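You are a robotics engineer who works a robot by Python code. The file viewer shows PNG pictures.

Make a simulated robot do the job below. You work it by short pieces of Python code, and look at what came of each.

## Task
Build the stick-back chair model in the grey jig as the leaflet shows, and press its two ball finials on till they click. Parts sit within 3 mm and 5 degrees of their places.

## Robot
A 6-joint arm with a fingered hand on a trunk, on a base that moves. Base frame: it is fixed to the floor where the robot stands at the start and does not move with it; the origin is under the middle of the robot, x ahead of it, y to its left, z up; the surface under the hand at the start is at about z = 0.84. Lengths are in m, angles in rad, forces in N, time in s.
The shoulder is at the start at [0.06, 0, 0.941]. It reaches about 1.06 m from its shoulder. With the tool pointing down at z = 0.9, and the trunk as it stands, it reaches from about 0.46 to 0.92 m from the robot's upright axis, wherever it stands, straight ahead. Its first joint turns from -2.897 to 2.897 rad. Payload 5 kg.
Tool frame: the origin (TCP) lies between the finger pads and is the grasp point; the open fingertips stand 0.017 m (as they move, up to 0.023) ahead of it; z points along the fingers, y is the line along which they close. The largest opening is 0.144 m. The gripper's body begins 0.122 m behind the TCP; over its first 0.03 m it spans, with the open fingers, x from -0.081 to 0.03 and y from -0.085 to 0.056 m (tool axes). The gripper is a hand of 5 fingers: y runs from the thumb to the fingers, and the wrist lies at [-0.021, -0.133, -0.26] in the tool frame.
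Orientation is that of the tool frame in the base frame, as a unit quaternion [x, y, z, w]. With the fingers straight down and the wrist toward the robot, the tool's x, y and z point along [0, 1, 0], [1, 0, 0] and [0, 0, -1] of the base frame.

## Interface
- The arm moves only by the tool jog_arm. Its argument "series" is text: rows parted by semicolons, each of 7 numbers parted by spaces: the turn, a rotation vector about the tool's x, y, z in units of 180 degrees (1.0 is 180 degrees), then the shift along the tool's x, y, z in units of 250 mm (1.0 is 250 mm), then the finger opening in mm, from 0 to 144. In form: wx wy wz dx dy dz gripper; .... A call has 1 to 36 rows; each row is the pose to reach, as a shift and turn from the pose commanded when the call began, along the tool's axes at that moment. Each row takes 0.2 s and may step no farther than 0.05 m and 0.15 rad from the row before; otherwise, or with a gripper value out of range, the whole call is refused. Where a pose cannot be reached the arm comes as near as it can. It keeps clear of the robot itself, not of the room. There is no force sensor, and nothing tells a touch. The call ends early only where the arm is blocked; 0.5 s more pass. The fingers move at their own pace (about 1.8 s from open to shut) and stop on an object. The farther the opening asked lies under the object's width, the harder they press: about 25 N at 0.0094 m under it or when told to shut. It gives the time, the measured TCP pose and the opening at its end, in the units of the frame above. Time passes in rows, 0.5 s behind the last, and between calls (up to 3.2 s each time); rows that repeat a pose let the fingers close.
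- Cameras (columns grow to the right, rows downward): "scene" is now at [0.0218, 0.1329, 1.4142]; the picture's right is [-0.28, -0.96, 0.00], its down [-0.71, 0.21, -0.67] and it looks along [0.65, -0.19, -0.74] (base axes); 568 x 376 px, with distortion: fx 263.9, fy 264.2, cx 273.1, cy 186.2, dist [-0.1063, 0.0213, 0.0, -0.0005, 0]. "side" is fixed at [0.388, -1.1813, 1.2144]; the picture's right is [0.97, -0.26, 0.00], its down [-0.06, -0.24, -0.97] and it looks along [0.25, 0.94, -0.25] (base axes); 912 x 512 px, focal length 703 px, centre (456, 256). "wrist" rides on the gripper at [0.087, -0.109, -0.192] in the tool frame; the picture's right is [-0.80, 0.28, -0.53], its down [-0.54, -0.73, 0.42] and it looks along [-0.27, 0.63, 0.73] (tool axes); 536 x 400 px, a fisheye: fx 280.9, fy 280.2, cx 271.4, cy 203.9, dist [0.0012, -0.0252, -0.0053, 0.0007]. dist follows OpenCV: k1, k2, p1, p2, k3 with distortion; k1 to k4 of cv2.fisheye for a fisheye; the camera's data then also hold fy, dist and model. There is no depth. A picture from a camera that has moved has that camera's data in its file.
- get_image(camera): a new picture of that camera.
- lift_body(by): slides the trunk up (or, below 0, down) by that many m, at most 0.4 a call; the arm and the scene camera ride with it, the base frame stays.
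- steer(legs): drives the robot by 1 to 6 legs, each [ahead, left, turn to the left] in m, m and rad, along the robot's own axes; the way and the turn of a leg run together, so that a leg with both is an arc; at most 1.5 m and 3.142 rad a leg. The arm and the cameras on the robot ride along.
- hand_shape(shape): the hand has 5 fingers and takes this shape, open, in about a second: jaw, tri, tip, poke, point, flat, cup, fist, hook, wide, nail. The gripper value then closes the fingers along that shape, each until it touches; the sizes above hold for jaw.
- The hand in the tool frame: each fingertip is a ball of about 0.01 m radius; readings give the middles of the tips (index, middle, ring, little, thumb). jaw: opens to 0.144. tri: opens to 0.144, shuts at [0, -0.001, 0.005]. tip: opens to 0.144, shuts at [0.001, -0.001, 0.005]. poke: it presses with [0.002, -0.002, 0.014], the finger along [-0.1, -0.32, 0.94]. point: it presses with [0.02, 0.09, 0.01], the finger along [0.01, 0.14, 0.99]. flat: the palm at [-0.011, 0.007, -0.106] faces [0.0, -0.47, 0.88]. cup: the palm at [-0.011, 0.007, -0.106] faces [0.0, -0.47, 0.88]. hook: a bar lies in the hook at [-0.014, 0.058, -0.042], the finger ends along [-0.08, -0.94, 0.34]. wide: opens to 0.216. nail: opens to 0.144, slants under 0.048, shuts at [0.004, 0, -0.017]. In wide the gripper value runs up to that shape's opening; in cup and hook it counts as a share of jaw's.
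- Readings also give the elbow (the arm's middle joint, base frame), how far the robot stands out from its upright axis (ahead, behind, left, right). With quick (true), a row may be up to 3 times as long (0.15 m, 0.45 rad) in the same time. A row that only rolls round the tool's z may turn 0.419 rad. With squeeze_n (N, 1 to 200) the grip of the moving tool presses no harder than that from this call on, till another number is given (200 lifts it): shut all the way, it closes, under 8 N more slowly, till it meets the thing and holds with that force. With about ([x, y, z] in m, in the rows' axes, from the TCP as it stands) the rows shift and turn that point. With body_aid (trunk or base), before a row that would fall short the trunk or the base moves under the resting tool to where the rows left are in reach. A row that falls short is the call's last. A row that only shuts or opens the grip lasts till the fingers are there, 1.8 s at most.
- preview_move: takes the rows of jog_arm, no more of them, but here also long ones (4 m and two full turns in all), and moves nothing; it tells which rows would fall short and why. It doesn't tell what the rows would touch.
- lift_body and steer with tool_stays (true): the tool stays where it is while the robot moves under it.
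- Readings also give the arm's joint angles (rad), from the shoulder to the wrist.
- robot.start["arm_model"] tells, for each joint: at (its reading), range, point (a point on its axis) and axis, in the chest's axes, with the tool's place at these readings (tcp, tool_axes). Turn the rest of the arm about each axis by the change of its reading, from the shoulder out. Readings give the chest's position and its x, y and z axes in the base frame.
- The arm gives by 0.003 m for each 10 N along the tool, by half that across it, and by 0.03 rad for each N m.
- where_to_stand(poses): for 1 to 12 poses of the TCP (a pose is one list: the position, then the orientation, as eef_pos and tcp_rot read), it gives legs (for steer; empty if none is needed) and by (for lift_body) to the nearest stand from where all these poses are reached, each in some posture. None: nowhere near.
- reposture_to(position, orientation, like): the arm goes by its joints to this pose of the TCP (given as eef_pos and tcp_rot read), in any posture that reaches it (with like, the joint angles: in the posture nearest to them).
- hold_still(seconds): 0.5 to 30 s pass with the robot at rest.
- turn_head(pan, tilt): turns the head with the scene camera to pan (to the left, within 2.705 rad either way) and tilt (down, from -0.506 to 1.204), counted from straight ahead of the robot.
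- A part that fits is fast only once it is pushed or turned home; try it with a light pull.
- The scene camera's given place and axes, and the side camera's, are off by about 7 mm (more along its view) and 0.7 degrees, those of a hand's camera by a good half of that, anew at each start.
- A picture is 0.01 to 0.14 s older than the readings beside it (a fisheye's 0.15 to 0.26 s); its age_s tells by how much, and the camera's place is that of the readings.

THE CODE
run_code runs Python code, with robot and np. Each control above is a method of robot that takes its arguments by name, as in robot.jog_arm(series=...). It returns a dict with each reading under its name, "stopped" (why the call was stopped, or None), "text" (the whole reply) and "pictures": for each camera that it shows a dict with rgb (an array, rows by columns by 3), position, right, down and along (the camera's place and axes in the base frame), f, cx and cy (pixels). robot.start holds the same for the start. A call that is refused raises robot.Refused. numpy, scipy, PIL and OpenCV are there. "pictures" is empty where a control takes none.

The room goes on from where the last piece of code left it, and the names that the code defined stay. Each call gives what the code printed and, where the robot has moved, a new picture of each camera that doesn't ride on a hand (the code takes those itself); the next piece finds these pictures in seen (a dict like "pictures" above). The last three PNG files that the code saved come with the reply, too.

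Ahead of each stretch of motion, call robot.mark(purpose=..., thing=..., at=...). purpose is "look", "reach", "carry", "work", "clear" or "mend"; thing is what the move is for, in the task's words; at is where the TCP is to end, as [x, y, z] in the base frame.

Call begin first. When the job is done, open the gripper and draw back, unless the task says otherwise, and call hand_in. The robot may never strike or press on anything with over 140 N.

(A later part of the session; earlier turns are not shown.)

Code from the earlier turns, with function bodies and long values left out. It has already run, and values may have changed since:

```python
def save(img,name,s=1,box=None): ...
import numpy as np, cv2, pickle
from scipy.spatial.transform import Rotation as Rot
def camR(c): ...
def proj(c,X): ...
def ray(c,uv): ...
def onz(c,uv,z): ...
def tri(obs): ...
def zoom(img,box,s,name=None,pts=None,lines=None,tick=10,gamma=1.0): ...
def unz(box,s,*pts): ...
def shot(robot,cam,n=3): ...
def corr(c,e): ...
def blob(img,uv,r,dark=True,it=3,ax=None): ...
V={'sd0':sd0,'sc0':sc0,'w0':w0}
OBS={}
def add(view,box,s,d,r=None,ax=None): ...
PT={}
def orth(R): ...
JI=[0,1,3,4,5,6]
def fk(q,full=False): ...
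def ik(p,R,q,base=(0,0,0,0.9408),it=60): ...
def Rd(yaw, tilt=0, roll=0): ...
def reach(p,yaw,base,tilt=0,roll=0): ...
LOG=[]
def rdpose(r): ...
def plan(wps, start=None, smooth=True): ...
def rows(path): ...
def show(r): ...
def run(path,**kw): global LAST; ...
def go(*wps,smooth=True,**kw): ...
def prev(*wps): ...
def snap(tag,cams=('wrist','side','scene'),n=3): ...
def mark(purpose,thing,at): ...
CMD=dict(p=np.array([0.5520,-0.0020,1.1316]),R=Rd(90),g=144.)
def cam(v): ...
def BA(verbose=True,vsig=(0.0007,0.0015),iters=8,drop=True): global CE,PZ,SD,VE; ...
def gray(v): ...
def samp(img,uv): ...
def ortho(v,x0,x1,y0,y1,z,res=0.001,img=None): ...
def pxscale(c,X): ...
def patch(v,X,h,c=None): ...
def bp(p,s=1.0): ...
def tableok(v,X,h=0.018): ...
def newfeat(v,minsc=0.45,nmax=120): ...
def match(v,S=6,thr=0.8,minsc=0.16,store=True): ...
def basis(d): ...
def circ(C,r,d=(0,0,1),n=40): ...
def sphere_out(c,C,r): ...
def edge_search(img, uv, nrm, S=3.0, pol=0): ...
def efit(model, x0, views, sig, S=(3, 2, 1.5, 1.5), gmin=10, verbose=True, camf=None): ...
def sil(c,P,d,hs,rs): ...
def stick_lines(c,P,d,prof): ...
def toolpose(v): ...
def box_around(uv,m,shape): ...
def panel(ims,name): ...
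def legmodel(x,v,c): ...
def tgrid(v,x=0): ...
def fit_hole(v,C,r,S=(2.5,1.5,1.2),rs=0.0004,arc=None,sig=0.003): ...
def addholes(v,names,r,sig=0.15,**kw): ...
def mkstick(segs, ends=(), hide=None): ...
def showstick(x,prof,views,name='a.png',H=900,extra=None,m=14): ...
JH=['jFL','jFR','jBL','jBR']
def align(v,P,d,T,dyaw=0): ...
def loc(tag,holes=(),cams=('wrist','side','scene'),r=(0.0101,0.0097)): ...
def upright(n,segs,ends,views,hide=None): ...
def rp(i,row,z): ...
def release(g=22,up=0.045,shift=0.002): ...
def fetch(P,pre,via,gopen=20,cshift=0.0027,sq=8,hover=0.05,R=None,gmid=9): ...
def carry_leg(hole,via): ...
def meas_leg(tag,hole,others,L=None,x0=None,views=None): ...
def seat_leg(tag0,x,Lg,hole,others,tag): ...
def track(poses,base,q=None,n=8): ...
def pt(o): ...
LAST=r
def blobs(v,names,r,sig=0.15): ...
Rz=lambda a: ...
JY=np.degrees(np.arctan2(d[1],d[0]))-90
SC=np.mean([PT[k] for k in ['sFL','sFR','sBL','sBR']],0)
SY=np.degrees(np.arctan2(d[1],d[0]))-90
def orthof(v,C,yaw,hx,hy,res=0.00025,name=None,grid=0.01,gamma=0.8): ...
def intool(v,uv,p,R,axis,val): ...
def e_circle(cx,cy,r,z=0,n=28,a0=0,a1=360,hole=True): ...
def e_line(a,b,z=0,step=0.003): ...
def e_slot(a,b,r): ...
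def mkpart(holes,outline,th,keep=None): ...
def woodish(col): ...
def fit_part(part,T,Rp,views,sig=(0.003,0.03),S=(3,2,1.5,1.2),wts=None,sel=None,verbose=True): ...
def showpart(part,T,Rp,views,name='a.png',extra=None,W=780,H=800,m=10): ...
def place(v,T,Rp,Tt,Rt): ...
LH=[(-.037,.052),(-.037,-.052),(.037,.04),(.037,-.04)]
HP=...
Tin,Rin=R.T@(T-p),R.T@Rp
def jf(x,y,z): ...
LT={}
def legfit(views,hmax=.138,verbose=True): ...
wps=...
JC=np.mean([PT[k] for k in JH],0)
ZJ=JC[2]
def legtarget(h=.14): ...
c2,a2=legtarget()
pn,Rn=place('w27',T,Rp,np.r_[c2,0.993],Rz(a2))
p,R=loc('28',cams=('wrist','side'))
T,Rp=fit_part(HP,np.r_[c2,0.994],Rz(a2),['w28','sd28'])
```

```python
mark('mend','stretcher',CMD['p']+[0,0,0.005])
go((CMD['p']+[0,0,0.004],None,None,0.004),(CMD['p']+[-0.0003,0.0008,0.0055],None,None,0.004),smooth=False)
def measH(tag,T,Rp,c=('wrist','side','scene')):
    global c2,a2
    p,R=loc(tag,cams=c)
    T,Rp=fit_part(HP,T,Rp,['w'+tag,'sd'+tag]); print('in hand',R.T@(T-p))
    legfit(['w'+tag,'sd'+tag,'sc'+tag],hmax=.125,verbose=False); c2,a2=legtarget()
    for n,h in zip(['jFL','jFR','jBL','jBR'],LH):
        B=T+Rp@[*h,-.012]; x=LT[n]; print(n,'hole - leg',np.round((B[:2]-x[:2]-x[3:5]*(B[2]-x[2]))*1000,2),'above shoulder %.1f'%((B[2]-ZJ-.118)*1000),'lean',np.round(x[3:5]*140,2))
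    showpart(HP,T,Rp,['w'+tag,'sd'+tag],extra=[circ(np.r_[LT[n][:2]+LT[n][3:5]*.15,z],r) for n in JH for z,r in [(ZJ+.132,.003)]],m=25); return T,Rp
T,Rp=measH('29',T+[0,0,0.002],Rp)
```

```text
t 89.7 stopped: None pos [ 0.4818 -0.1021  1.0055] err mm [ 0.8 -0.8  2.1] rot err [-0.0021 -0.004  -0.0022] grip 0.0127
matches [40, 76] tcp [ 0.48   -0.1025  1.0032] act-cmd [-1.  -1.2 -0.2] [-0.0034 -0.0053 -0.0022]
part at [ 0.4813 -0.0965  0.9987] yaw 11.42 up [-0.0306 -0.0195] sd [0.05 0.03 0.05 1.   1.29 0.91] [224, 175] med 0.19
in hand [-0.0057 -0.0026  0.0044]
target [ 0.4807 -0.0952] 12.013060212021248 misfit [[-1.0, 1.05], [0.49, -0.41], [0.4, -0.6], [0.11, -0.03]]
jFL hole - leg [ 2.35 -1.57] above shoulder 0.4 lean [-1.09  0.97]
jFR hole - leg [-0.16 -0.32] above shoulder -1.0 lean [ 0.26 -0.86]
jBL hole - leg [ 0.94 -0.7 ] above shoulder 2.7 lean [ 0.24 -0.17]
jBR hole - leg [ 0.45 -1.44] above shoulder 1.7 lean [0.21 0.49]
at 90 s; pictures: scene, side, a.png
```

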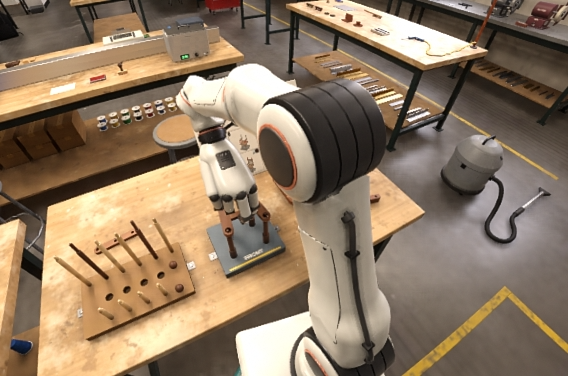

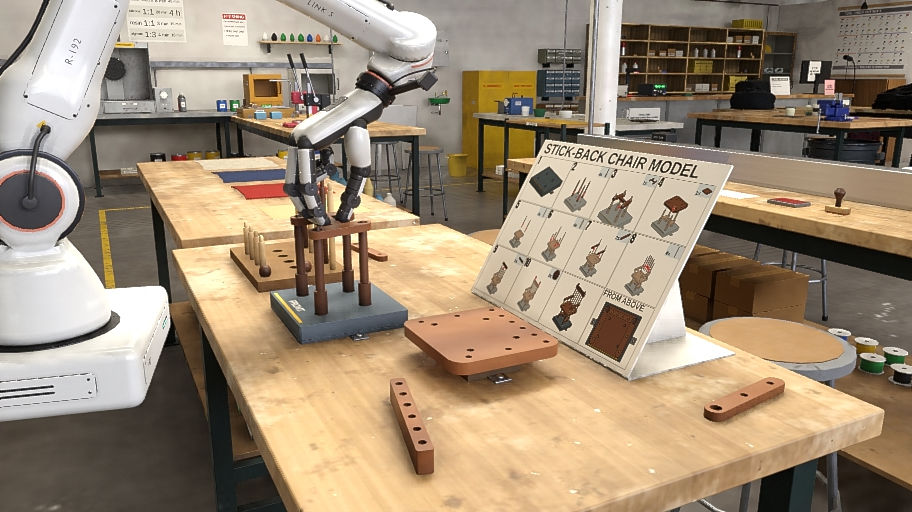

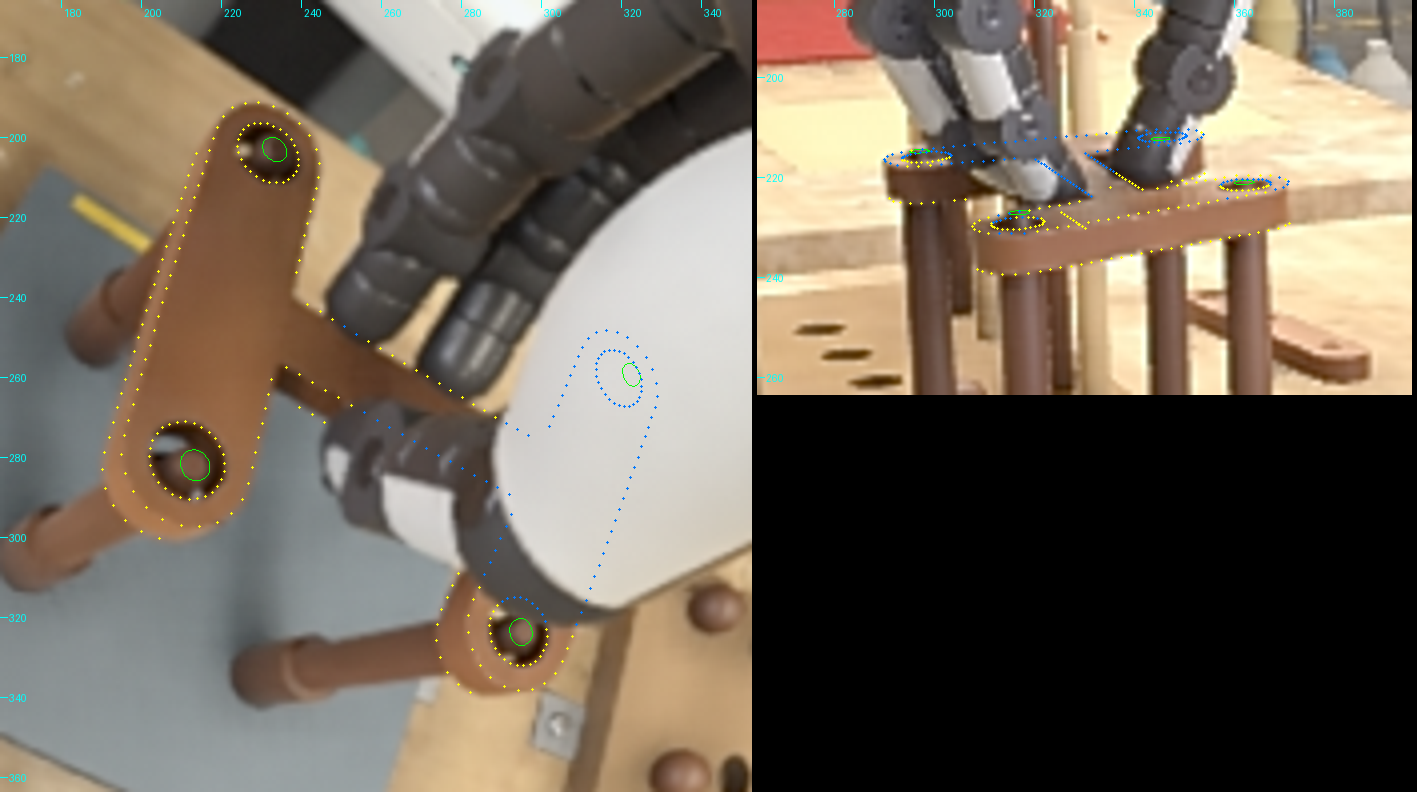

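```python
BA(False,iters=4)
ws=sorted([v for v in V if v[0]=='w' and v[1:].isdigit()],key=lambda v:int(v[1:]))
def baseof(last): return (0,0,0,.9408) if last['robot x, y, heading'][1]>-.1 else (0.0412,-0.2005,-0.001,1.0708)
for v in ws[1:]:
    c=V[v]; b=baseof(c['last']); q0=np.array(c['last']['joint angles']); p,R=toolpose(v)
    qc=ik(c['cmd']['p'],c['cmd']['R'],q0,b)[0]; qa=ik(p,R,q0,b)[0]
    i=[k for k,l in enumerate(LOG) if l[1]['time']<=c['last']['time']+1e-6][-1]; pr=LOG[i-1][0]
    qp=ik(pr['p'],pr['R'],q0,b)[0]
    print(v.ljust(4),'act-cmd',np.round((qa-qc)[JI]*1000,1),' rd-cmd',np.round((q0-qc)[JI]*1000,0),' move',np.round((qc-qp)[JI]*1000,0))
```

```text
w1   act-cmd [-3.5 -0.1  3.3  2.7 -2.3  7.2]  rd-cmd [-1. -5.  2. -1.  3. -3.]  move [ -588. -2106.  1694.   706.     4.  4265.]
w2   act-cmd [ 0.5 -5.5  3.4 -1.6  1.3 -1.2]  rd-cmd [ 0. -8.  4. -2.  4. -4.]  move [  -1.    3.  125.  111. -169.  170.]
w3   act-cmd [-0.2  0.1 -0.7 -0.4  0.5  0.3]  rd-cmd [ 3. -4. -2. -2.  4. -7.]  move [-10.   7.  -8.  -1.   9.   4.]
w4   act-cmd [ 3.2  1.6  2.6  2.4 -6.   2.5]  rd-cmd [ 6. -2.  0.  2. -3. -4.]  move [ 721.  -57.  -45.  120. -459. -418.]
w5   act-cmd [ 4.1 -1.   1.4  3.8 -4.3 -1. ]  rd-cmd [ 5. -6.  5.  6. -4. -2.]  move [-11. -18.  56.   0. -57.  75.]
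w6   act-cmd [-0.6 -2.7  8.8 -0.4 -7.  10.4]  rd-cmd [ 0. -7.  7. -1. -4.  4.]  move [  0.  39. -37. -11.  46. -48.]
w7   act-cmd [-0.4 -2.2  0.3 -2.4  0.8  1.1]  rd-cmd [-0. -5.  1. -2.  1.  1.]  move [  1.   6.  46.  13. -53.  54.]
w9   act-cmd [-1.5  0.   2.2 -2.1  0.8  5.9]  rd-cmd [ 0. -4.  1. -6.  7. -2.]  move [-6.  5. -6. -1.  5.  2.]
w10  act-cmd [ 0.3 -4.4  2.9 -1.9  0.6  1. ]  rd-cmd [ 1. -5. -0. -2.  4. -3.]  move [ 887. -319.  238.  165. -610. -470.]
w11  act-cmd [-0.6 -3.4  1.   0.9  1.3  0.7]  rd-cmd [-1. -4. -2. -1.  6. -4.]  move [-30. -11.  38. -43. -17.  66.]
w12  act-cmd [-0.5  1.8 -2.3 -0.2  1.8  1.6]  rd-cmd [ 2. -2. -5. -1.  6. -5.]  move [ 698. -227.  173.   97. -492. -343.]
w13  act-cmd [ 0.  -1.3 -0.6 -0.1  0.6  1.1]  rd-cmd [ 2. -7.  1.  0.  2. -3.]  move [-11.   5.  15. -19.  -7.  25.]
w15  act-cmd [-0.6 -4.7  4.5 -0.3 -0.4  3.4]  rd-cmd [ 1. -4. -0. -1.  4. -5.]  move [ 735. -528.  475.  107. -528. -348.]
w16  act-cmd [-1.  -0.7 -0.9 -5.7  5.5 -0.4]  rd-cmd [ 1. -3. -3. -5.  7. -4.]  move [ -2.  -6.  20.   9. -24.  26.]
w19  act-cmd [ 7.2  1.5 -0.9  0.5 -3.2 -1.8]  rd-cmd [ 5.  0. -4. -5.  4. -5.]  move [ 546. -311. -150. -156.  113. -736.]
w20  act-cmd [ 1.6 -2.6  6.6 -7.5 -2.3  8.7]  rd-cmd [  1. -14.  14.  -7.   2.   7.]  move [1136.  777. -735.  101. -842. -534.]
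w21  act-cmd [  1.  -10.1   7.4  -5.8  -2.7   2.5]  rd-cmd [  2. -15.  13.  -8.  -2.   4.]  move [-19.  55.  29. -99. -61. 157.]
w22  act-cmd [  0.9 -10.2   7.7  -6.3  -2.7   3.1]  rd-cmd [  2. -15.  13.  -8.  -2.   4.]  move [-19.  55.  29. -99. -61. 157.]
w23  act-cmd [ -0.3 -12.2  10.1  -4.6  -4.5   5.4]  rd-cmd [  1. -19.  14.  -2.  -3.   1.]  move [-0.  4.  4. -4. -6. 10.]
w24  act-cmd [  0.4 -11.7   7.1  -3.   -4.2   2.1]  rd-cmd [  1. -18.   9.   0.  -1.  -3.]  move [0. 0. 0. 0. 0. 0.]
w25  act-cmd [ 4.4 -6.   7.9 -7.  -8.3  6.8]  rd-cmd [  4. -14.  13.  -5.  -3.   2.]  move [ -0. -49. -14.  31.  49. -80.]
w26  act-cmd [-1.8 -0.4  2.3 -5.2  7.1 -2.1]  rd-cmd [  3.  -4.   1. -10.  14. -10.]  move [-633. -436.  290.  276. 1360. 1108.]
w27  act-cmd [-2.3 -3.6  0.3 -4.6  4.9  1.6]  rd-cmd [ 1. -5. -1. -5.  5. -2.]  move [  5.  38.  -2.  10. -18.  -4.]
w28  act-cmd [ 0.3 -9.9  1.2 -4.4  4.8  2.2]  rd-cmd [  1. -12.  -1.  -7.   9.  -4.]  move [ -0.  12.  12.  20. -32.  19.]
w29  act-cmd [ -0.1  -6.5   8.    4.2 -10.1  10.6]  rd-cmd [  3. -11.   5.   1.  -2.   3.]  move [ -2.  -5.  -7. -12.  21. -11.]
at 90 s; pictures: none, as the robot has not moved
```

```python
ct=np.array([0.4811,-0.0955]); at=11.83
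pn,Rn=place('w29',T,Rp,np.r_[ct,T[2]+0.0012],Rz(at)); print(pn-CMD['p'],Rot.from_matrix(Rn@CMD['R'].T).as_rotvec())
go((pn,Rn,None,0.003),smooth=False)
T,Rp=measH('30',np.r_[ct,T[2]+0.001],Rz(at))
```

```text
[0.     0.0011 0.0014] [-0.0196  0.0306  0.007 ]
t 90.6 stopped: None pos [ 0.4809 -0.1007  1.0054] err mm [-0.1 -0.4  0.7] rot err [-0.0015 -0.001   0.001 ] grip 0.0127
matches [36, 77] tcp [ 0.4808 -0.1013  1.0049] act-cmd [-0.2 -1.1  0.2] [-0.0016 -0.0016 -0.0003]
part at [ 0.4814 -0.0953  0.9999] yaw 11.96 up [-0.0024  0.0005] sd [0.05 0.03 0.05 0.97 1.31 0.92] [220, 187] med 0.22
in hand [-0.0059 -0.0022  0.0048]
target [ 0.4811 -0.0959] 11.957218674038486 misfit [[0.03, 0.1], [0.09, -0.04], [-0.03, -0.22], [-0.08, 0.15]]
jFL hole - leg [0.25 0.52] above shoulder 2.0 lean [ 0.3  -0.55]
jFR hole - leg [0.19 0.66] above shoulder 2.1 lean [ 0.24 -0.41]
jBL hole - leg [0.31 0.84] above shoulder 2.1 lean [ 0.31 -0.33]
jBR hole - leg [0.36 0.45] above shoulder 2.2 lean [0.48 0.34]
at 91 s; pictures: scene, side, a.png
```

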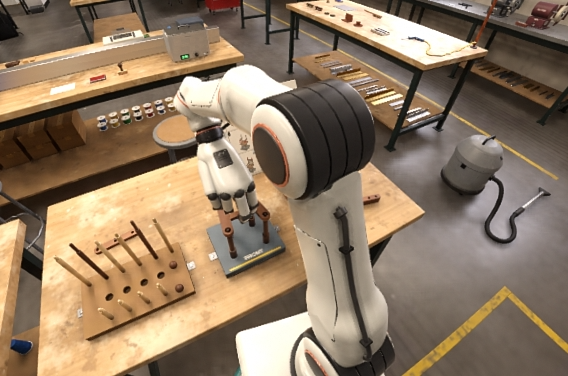

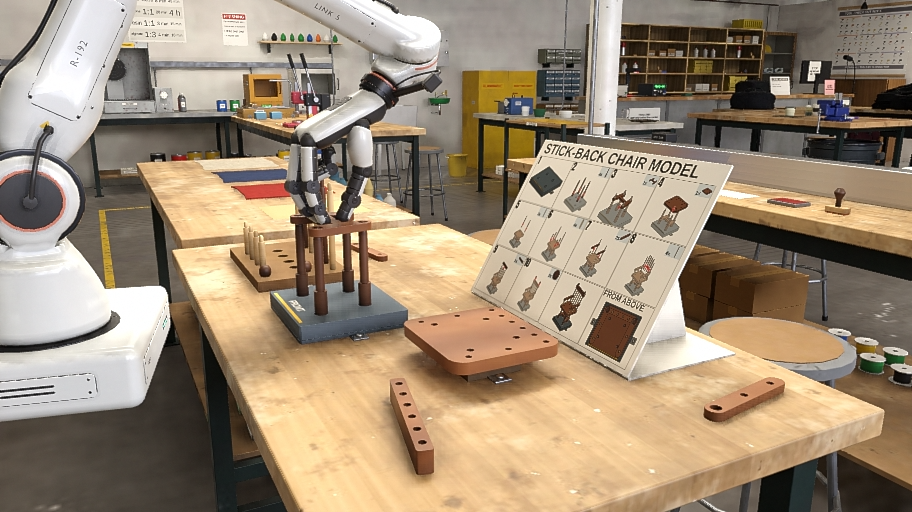

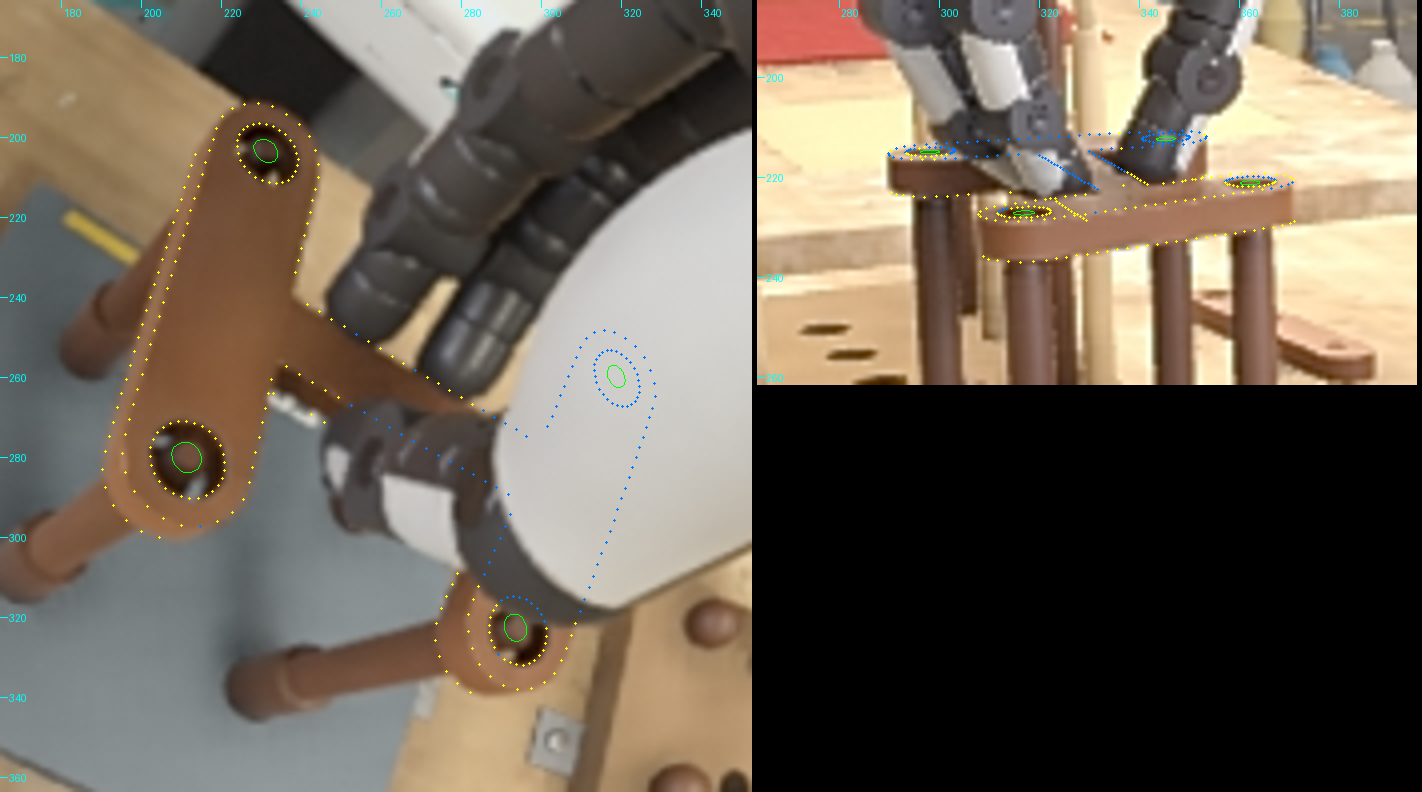

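```python
mark('carry','stretcher',np.r_[CMD['p'][:2],0.95])
go((CMD['p']+[-0.0003,-0.0003,-0.0065],None,None,0.0022),smooth=False)
T,Rp=measH('31',np.r_[ct,T[2]-0.005],Rz(at))
```

```text
t 91.6 stopped: None pos [ 0.4803 -0.101   1.0007] err mm [-0.4 -0.4  2.5] rot err [-0.0047  0.0015 -0.0017] grip 0.0127
matches [37, 76] tcp [ 0.4801 -0.1016  0.9981] act-cmd [-0.6 -1.  -0.1] [-0.0053  0.0001 -0.0015]
part at [ 0.4806 -0.0957  0.9927] yaw 11.89 up [-0.0012  0.0054] sd [0.05 0.03 0.05 1.   1.29 0.89] [216, 185] med 0.24
in hand [-0.0058 -0.0021  0.0052]
target [ 0.481  -0.0957] 11.96288370382708 misfit [[-0.18, 0.2], [-0.03, -0.15], [0.11, -0.19], [0.1, 0.14]]
jFL hole - leg [-0.11 -0.19] above shoulder -5.4 lean [-0.08  0.19]
jFR hole - leg [-0.41  0.12] above shoulder -4.8 lean [-0.1  -0.36]
jBL hole - leg [-0.39  0.08] above shoulder -5.3 lean [ 0.18 -0.14]
jBR hole - leg [-0.48 -0.24] above shoulder -4.9 lean [0.41 0.69]
at 92 s; pictures: scene, side, a.png
```

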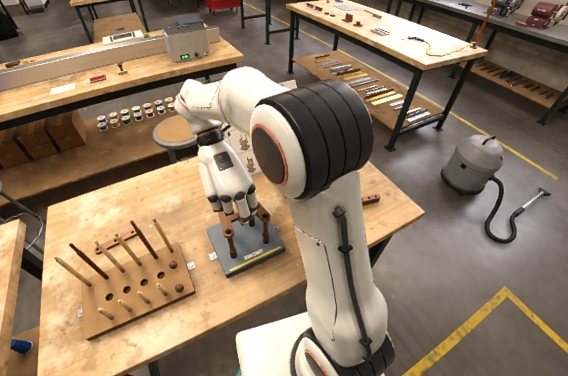

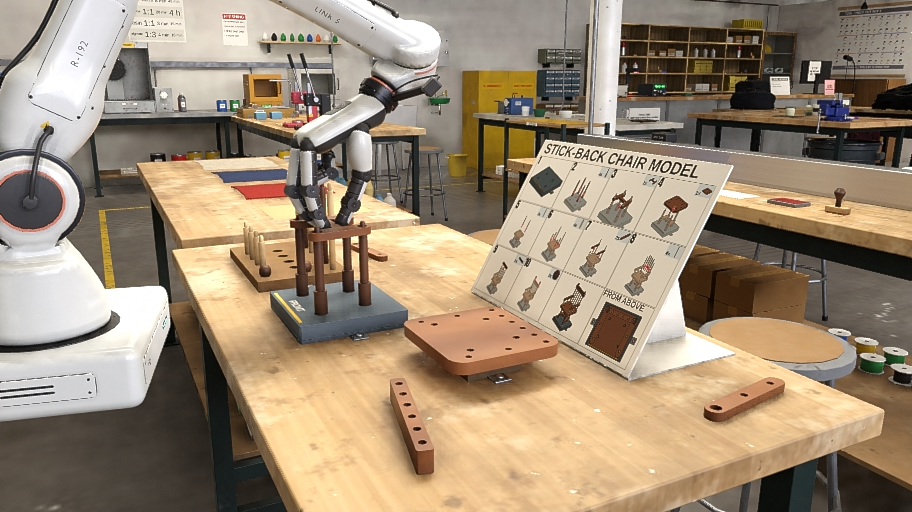

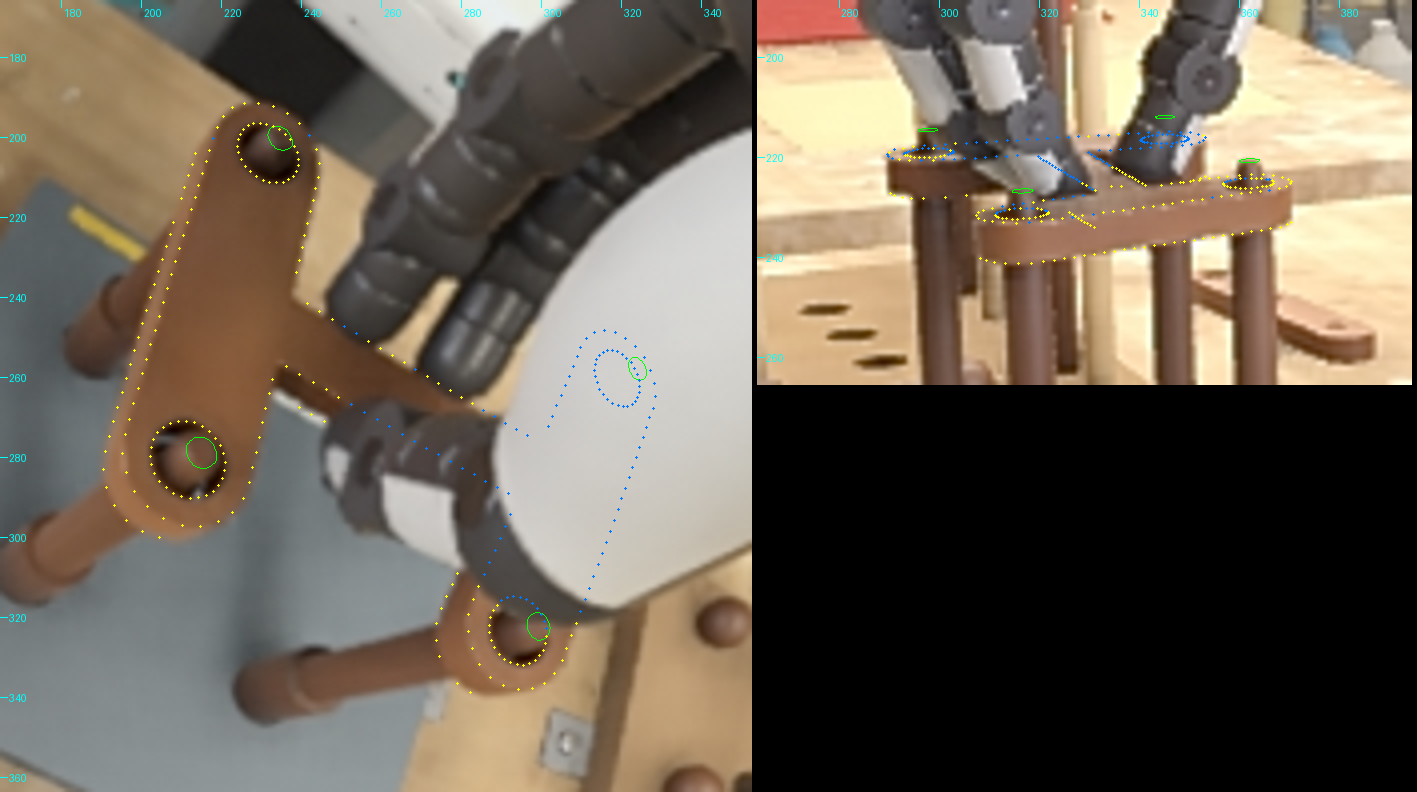

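```python
go((CMD['p']+[0.0002,0,-0.05],None,None,0.008),smooth=False)
p,R=loc('32'); 
T,Rp=fit_part(HP,T-[0,0,.05],Rp,['w32','sd32']); print('in hand',R.T@(T-p))
panel([zoom(V['sd32']['rgb'],(270,150,390,330),5,gamma=0.7),zoom(V['sc32']['rgb'],(195,160,295,280),7,gamma=0.7)],'a.png')
```

```text
t 93.3 stopped: None pos [ 0.4815 -0.0987  0.9483] err mm [0.6 1.9 0.1] rot err [-0.0031  0.0002 -0.0018] grip 0.0127
matches [34, 73] tcp [ 0.4809 -0.1009  0.9502] act-cmd [ 0.  -0.3  2. ] [-0.008   0.003  -0.0014]
part at [ 0.4812 -0.0948  0.9441] yaw 11.88 up [0.0039 0.0012] sd [0.06 0.04 0.06 1.08 1.41 1.05] [171, 197] med 0.22
in hand [-0.006  -0.002   0.0059]
at 93 s; pictures: scene, side, a.png
```

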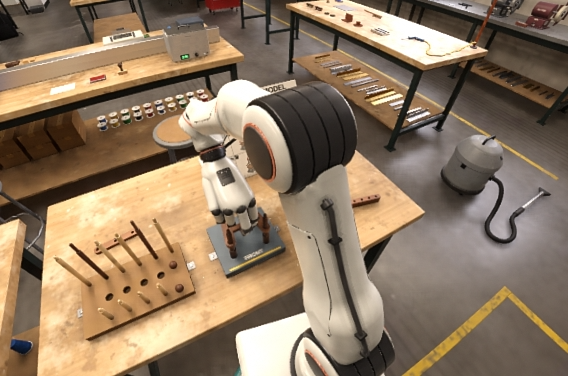

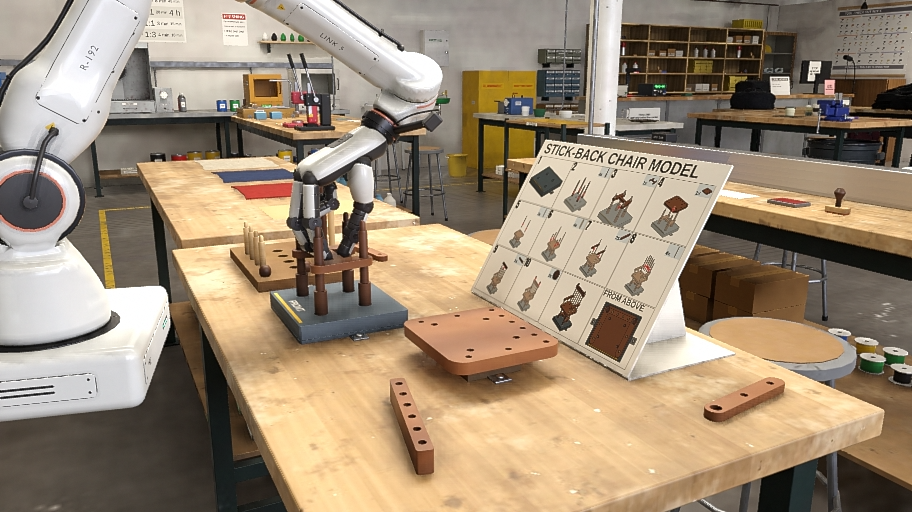

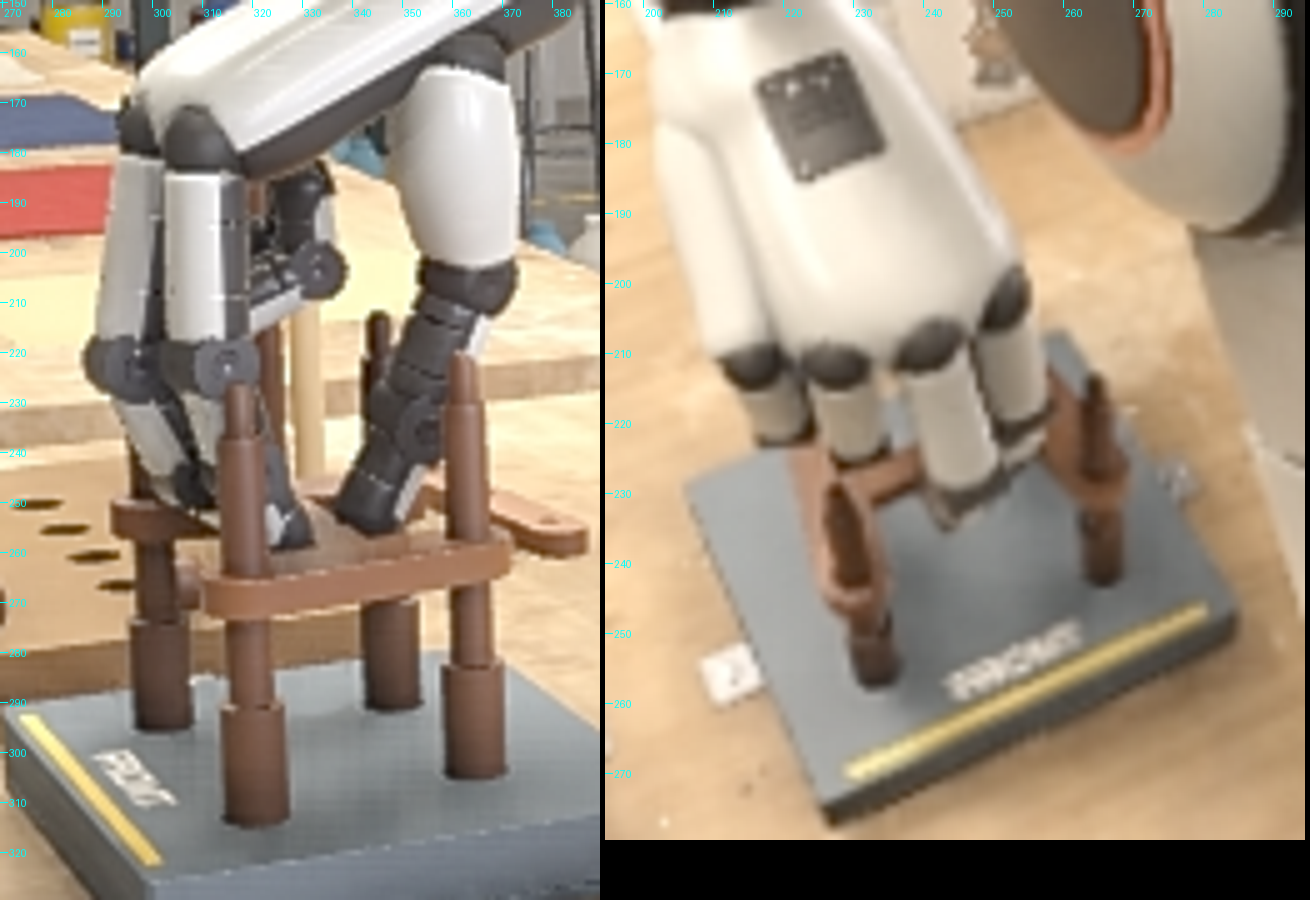

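```python
mark('clear','stretcher',CMD['p']+[0,0,0.09])
p0=CMD['p'].copy()
go((p0,None,24,0.01,1),smooth=False)
go((p0+[0,0,0.02],None,None,0.01),(p0+[0,0,0.09],None,None,0.025))
p,R=loc('33'); 
T,Rp=fit_part(HP,np.r_[ct,ZJ+.036+.012],Rz(at),['w33','sd33']); print(T-JC)
legfit(['w33','sd33','sc33'])
showpart(HP,T,Rp,['w33','sd33'],m=45)
orthof('w19',SC,SY,.1,.1,.0002,'b.png')
```

```text
t 94.8 stopped: None pos [ 0.4816 -0.1012  0.9503] err mm [ 0.7 -0.6  2.1] rot err [-0.003   0.0003  0.001 ] grip 0.0217
t 96.8 stopped: None pos [ 0.4818 -0.0996  1.039 ] err mm [0.9 1.  0.8] rot err [-0.0015 -0.001   0.001 ] grip 0.0217
matches [42, 74] tcp [ 0.4807 -0.1009  1.0372] act-cmd [-0.2 -0.4 -1. ] [-0.0039 -0.0029 -0.0015]
part at [ 0.4811 -0.0952  0.9155] yaw 11.84 up [0.0025 0.002 ] sd [0.04 0.05 0.04 0.9  1.3  1.1 ] [224, 304] med 0.18
[0.0003 0.0006 0.0477]
jFL top off mm [ 0.21 -0.16] slope [ 0.0026 -0.004 ]
jFR top off mm [0.51 0.18] slope [0.0026 0.0035]
jBL top off mm [-0.13 -0.16] slope [ 0.0015 -0.002 ]
jBR top off mm [0.36 0.24] slope [ 0.0034 -0.0003]
at 97 s; pictures: scene, side, a.png, b.png
```

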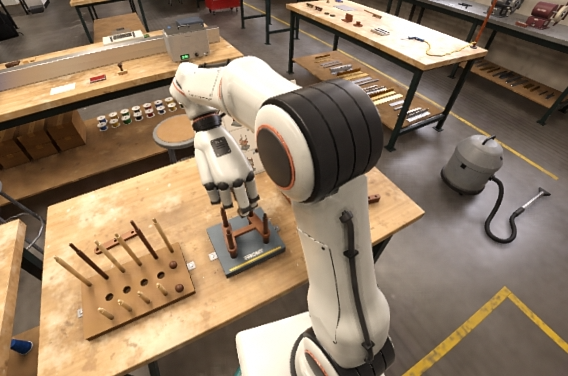

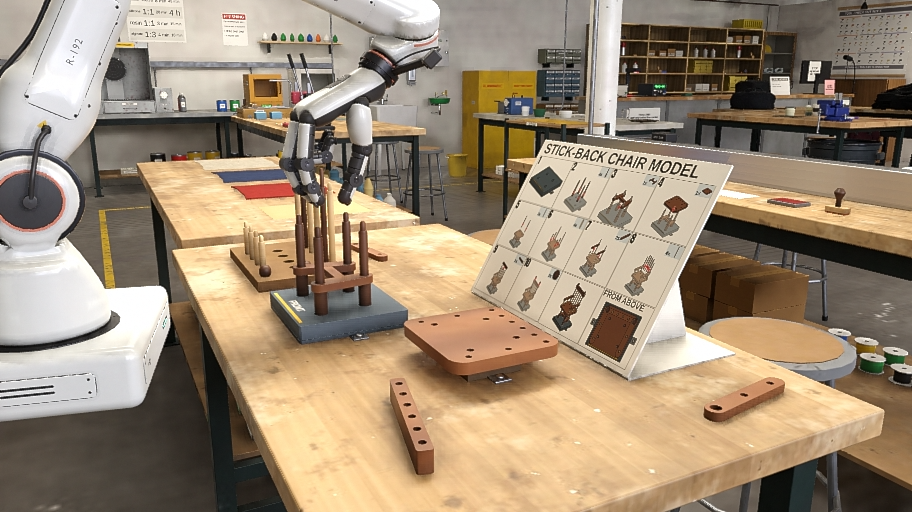

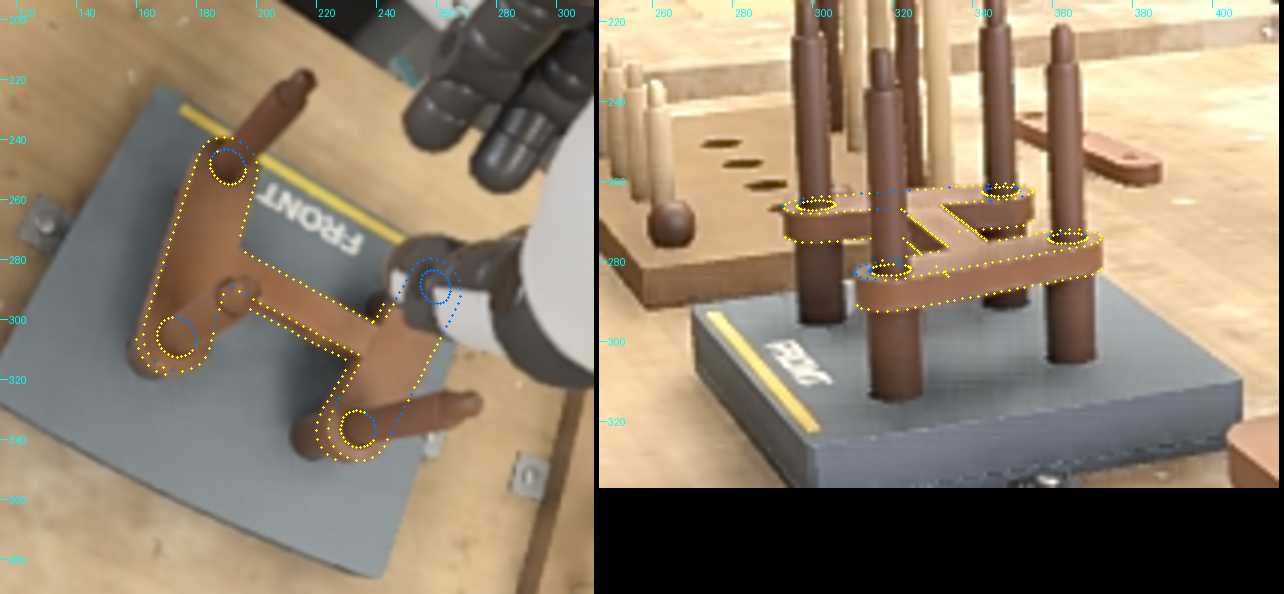

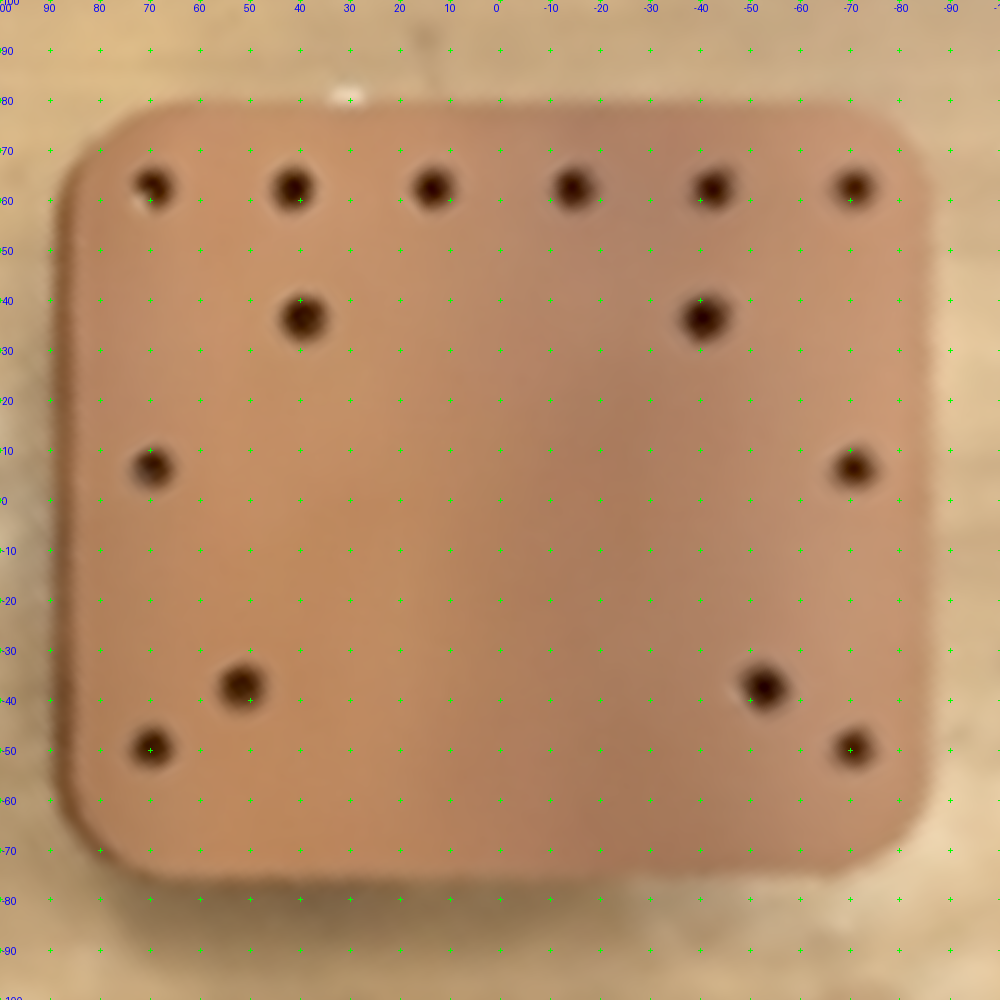

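```python
SC=np.mean([PT[k] for k in ['sFL','sFR','sBL','sBR']],0); d=PT['sP_L']-PT['sP_R']+PT['sML']-PT['sMR']+PT['sAL']-PT['sAR']; SY=np.degrees(np.arctan2(d[1],d[0]))-90; print(SC,SY)
gs=SC+Rz(SY)@[0.003,0.004,0]
mark('reach','seat',np.r_[gs[:2],0.88])
r=robot.hand_shape(shape='wide'); LAST=r; CMD['g']=216.; print(r['grip_width'],r['fingertips'])
wps=[(np.r_[0.53,-0.2,1.06],Rd(10),200,0.04),(np.r_[gs[:2],0.98],Rd(SY+90),180,0.04),(np.r_[gs[:2],0.925],None,178,0.02)]
prev(*wps)
go(*wps); print(LAST['fingertips'])
p,R=loc('34'); 
zoom(V['sd34']['rgb'],(370,200,620,400),5,'a.png',gamma=0.7)
zoom(V['w34']['rgb'],(0,0,536,400),2,'b.png',tick=50,pts=[v[0] for k,v in OBS.items() if k[0]=='w34'])
```

```text
[ 0.6439 -0.3373  0.8856] 11.724778551342737
0.2037 [[0.0091, 0.1125, -0.0203], [-0.0148, 0.115, -0.0216], [-0.0406, 0.107, -0.0221], [-0.0658, 0.1021, -0.0444], [-0.0016, -0.1171, -0.0194]]
30 every row is in reach
fingertips at the last pose, as now bent (base frame): [[0.756, -0.301, 0.95], [0.763, -0.324, 0.95], [0.761, -0.35, 0.951], [0.764, -0.376, 0.977], [0.529, -0.357, 0.948]]
t 104.9 stopped: None pos [ 0.6465 -0.3338  0.9258] err mm [ 0.5 -1.   0.8] rot err [-0.0013 -0.0016 -0.0077] grip 0.1784
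[[0.0081, 0.0993, -0.0068], [-0.0166, 0.0993, -0.0059], [-0.0391, 0.1001, -0.0114], [-0.0607, 0.096, -0.0389], [-0.0003, -0.1, -0.0079]]
matches [60, 112] tcp [ 0.6455 -0.3332  0.9245] act-cmd [-0.5 -0.4 -0.5] [ 0.0004  0.0014 -0.0045]
at 105 s; pictures: scene, side, a.png, b.png
```

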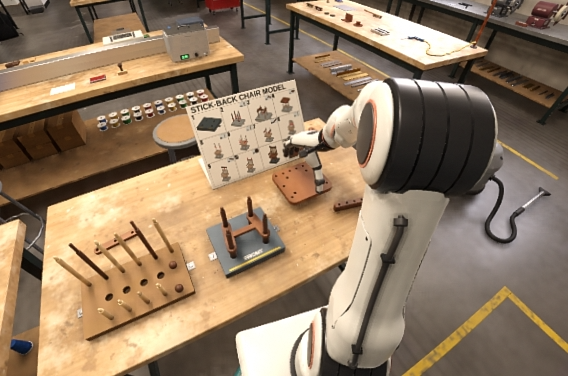

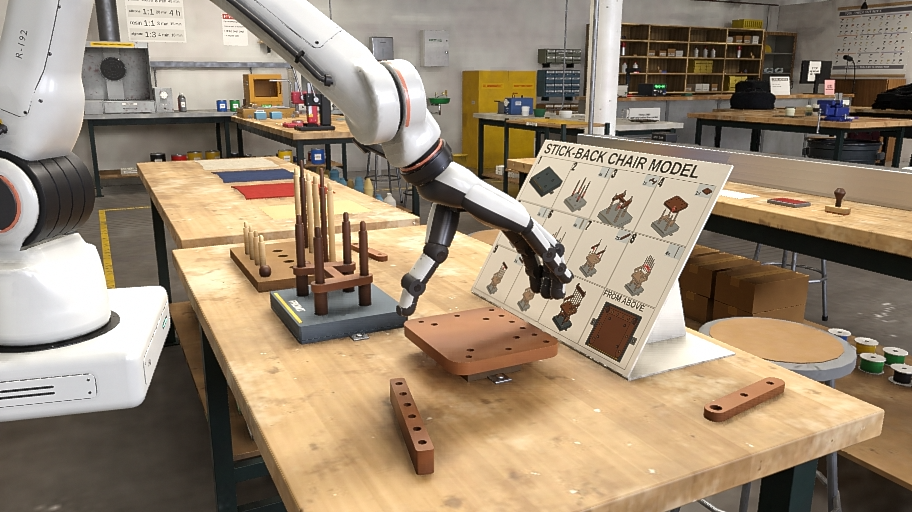

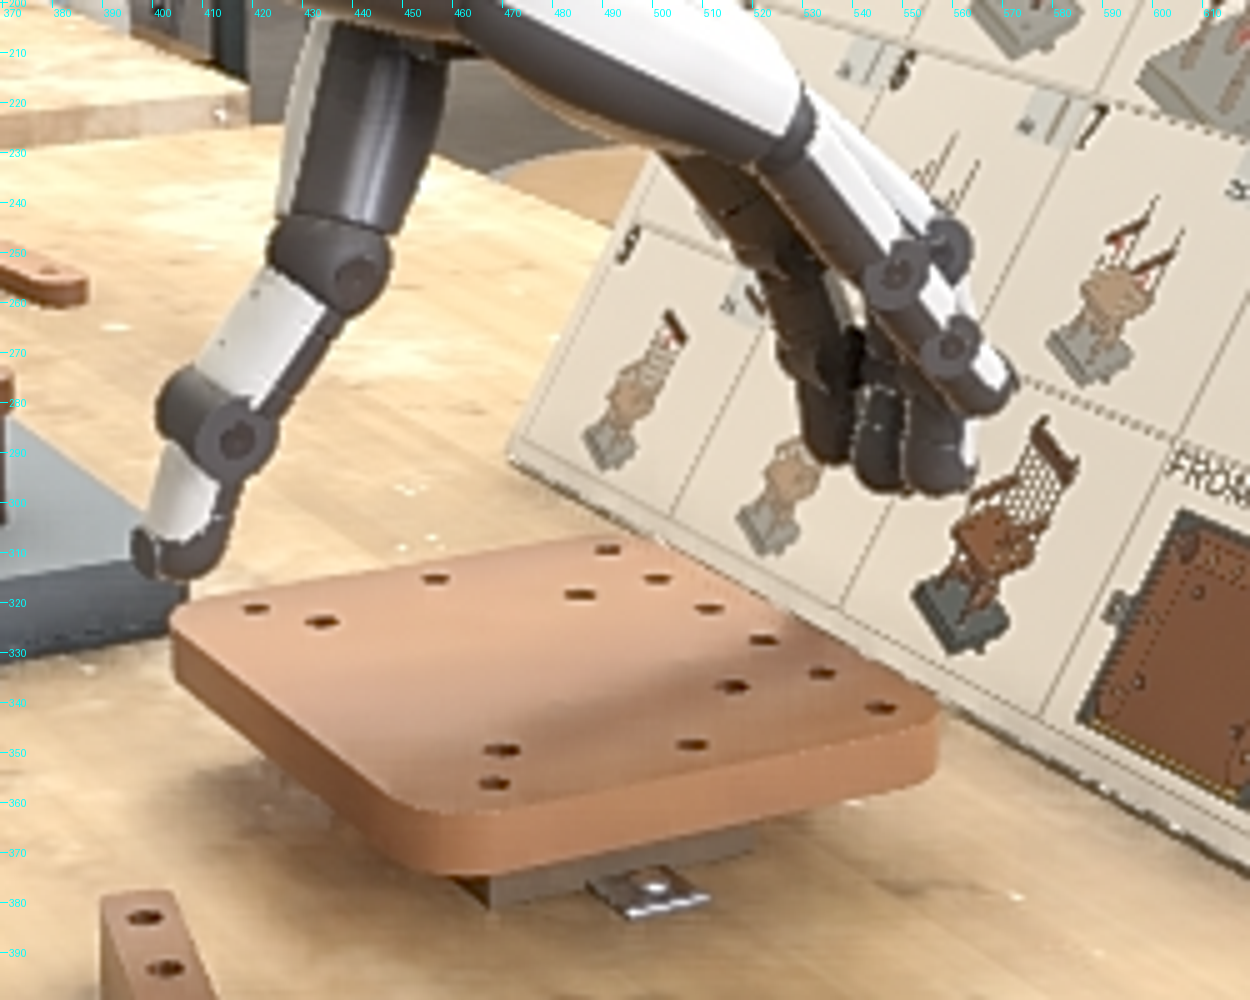

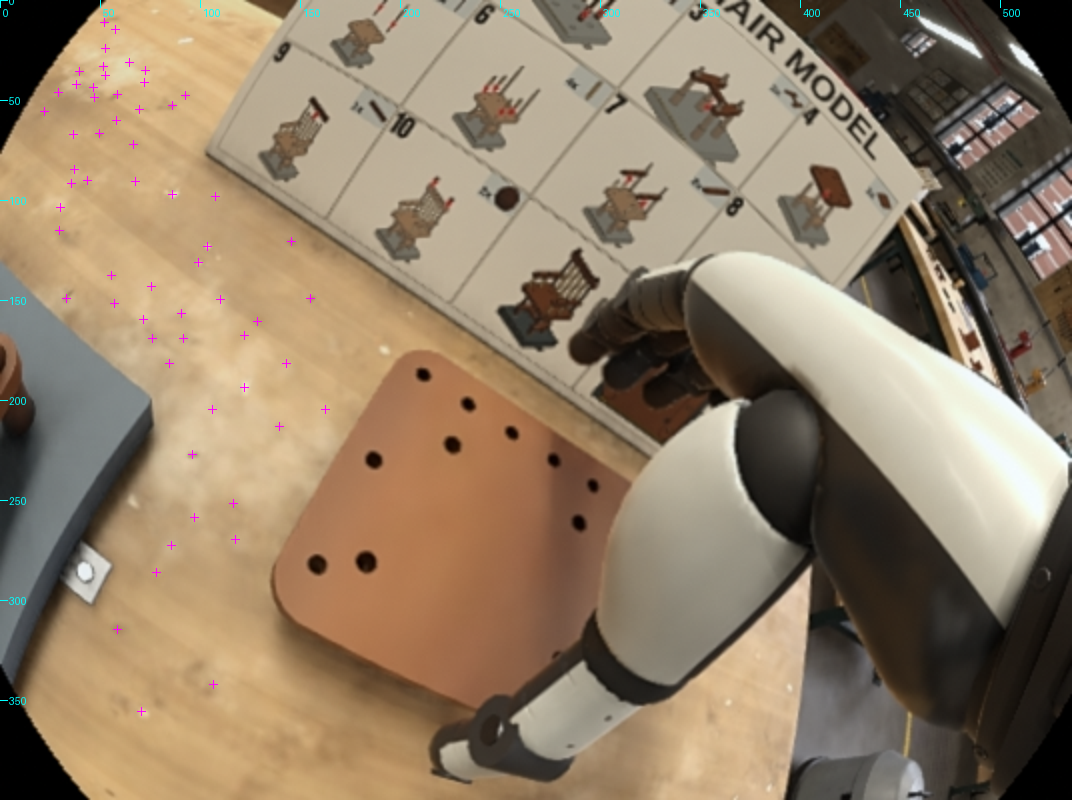

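```python
addholes('w34',['sP_L','sS1','sS2','sS3','sS4','sML','sAL'],0.0042); addholes('w34',['sBL','sBR','sFL'],0.0047); BA(False,iters=3)
SC=np.mean([PT[k] for k in ['sFL','sFR','sBL','sBR']],0); d=PT['sP_L']-PT['sP_R']+PT['sML']-PT['sMR']+PT['sAL']-PT['sAR']; SY=np.degrees(np.arctan2(d[1],d[0]))-90; print(SC,SY)
gs=SC+Rz(SY)@[0.003,0.004,0]; p,R=toolpose('w34')
pn=np.r_[gs[:2]+(CMD['p']-p)[:2],0.8785]
go((pn+[0,0,0.012],Rd(SY+90.2),174,0.012),(pn,None,170,0.006),smooth=False)
go((None,None,0,0.01),smooth=False,squeeze_n=25); print(LAST['fingertips'])
SHO=[(.063,y,.0042) for y in(.07,.042,.014,-.014,-.042,-.07)]+[(x,y,.0042) for x in(.007,-.049) for y in(.07,-.07)]+[(*h,.0047) for h in LH]
SP=mkpart([e_circle(x,y,r,n=16) for x,y,r in SHO],[e_line((.081,-.06),(.081,.06)),e_line((.055,.086),(-.05,.086)),e_line((-.075,.06),(-.075,-.06)),e_line((-.05,-.086),(.055,-.086))],.016)
p,R=loc('35',cams=('wrist','side')); T,Rp=fit_part(SP,SC,Rz(SY),['w35','sd35']); print('in hand',R.T@(T-p)); tips=np.array(LAST['fingertips']); print([np.round(Rp.T@(p+R@t-T),4) for t in tips])
showpart(SP,T,Rp,['w35','sd35'],m=20)
```

```text
w34 sP_L [0.08 0.12] r 3.84 36
w34 sS1 [0.36 0.35] r 3.90 36
w34 sS2 [0.29 0.35] r 3.79 36
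w34 sS3 [0.27 0.47] r 3.77 36
w34 sS4 [0.41 0.43] r 3.75 36
w34 sML [0.02 0.04] r 3.95 36
w34 sAL [ 0.02 -0.13] r 4.07 36
w34 sBL [0.21 0.17] r 4.42 36
w34 sBR [0.27 0.25] r 4.31 36
w34 sFL [ 0.04 -0.21] r 4.61 36
[ 0.6439 -0.337   0.8854] 11.755200505277202
t 106.4 stopped: None pos [ 0.6451 -0.3333  0.8805] err mm [-1.6 -1.4  2. ] rot err [-0.0016  0.0013  0.0011] grip 0.1717
t 107.7 stopped: None pos [ 0.6451 -0.3333  0.8806] err mm [-1.6 -1.4  2.1] rot err [-0.0016  0.0013  0.0011] grip 0.1535
[[0.0086, 0.0877, 0.0014], [-0.0149, 0.0873, 0.003], [-0.0391, 0.0873, -0.0017], [-0.061, 0.0781, -0.0248], [0.0, -0.0854, 0.0013]]
matches [51] tcp [ 0.6454 -0.332   0.8796] act-cmd [-1.3 -0.1  1.1] [0.0009 0.0034 0.0019]
part at [ 0.6431 -0.3373  0.8857] yaw 11.52 up [0.0016 0.0017] sd [0.03 0.03 0.03 0.43 0.56 0.48] [223, 372] med 0.15
in hand [-0.0046 -0.0033 -0.006 ]
[array([ 0.0909,  0.0141, -0.0075]), array([ 0.0907, -0.0094, -0.0092]), array([ 0.0909, -0.0336, -0.0046]), array([ 0.082 , -0.0556,  0.0185]), array([-0.0821,  0.0039, -0.0072])]
at 108 s; pictures: scene, side, a.png
```

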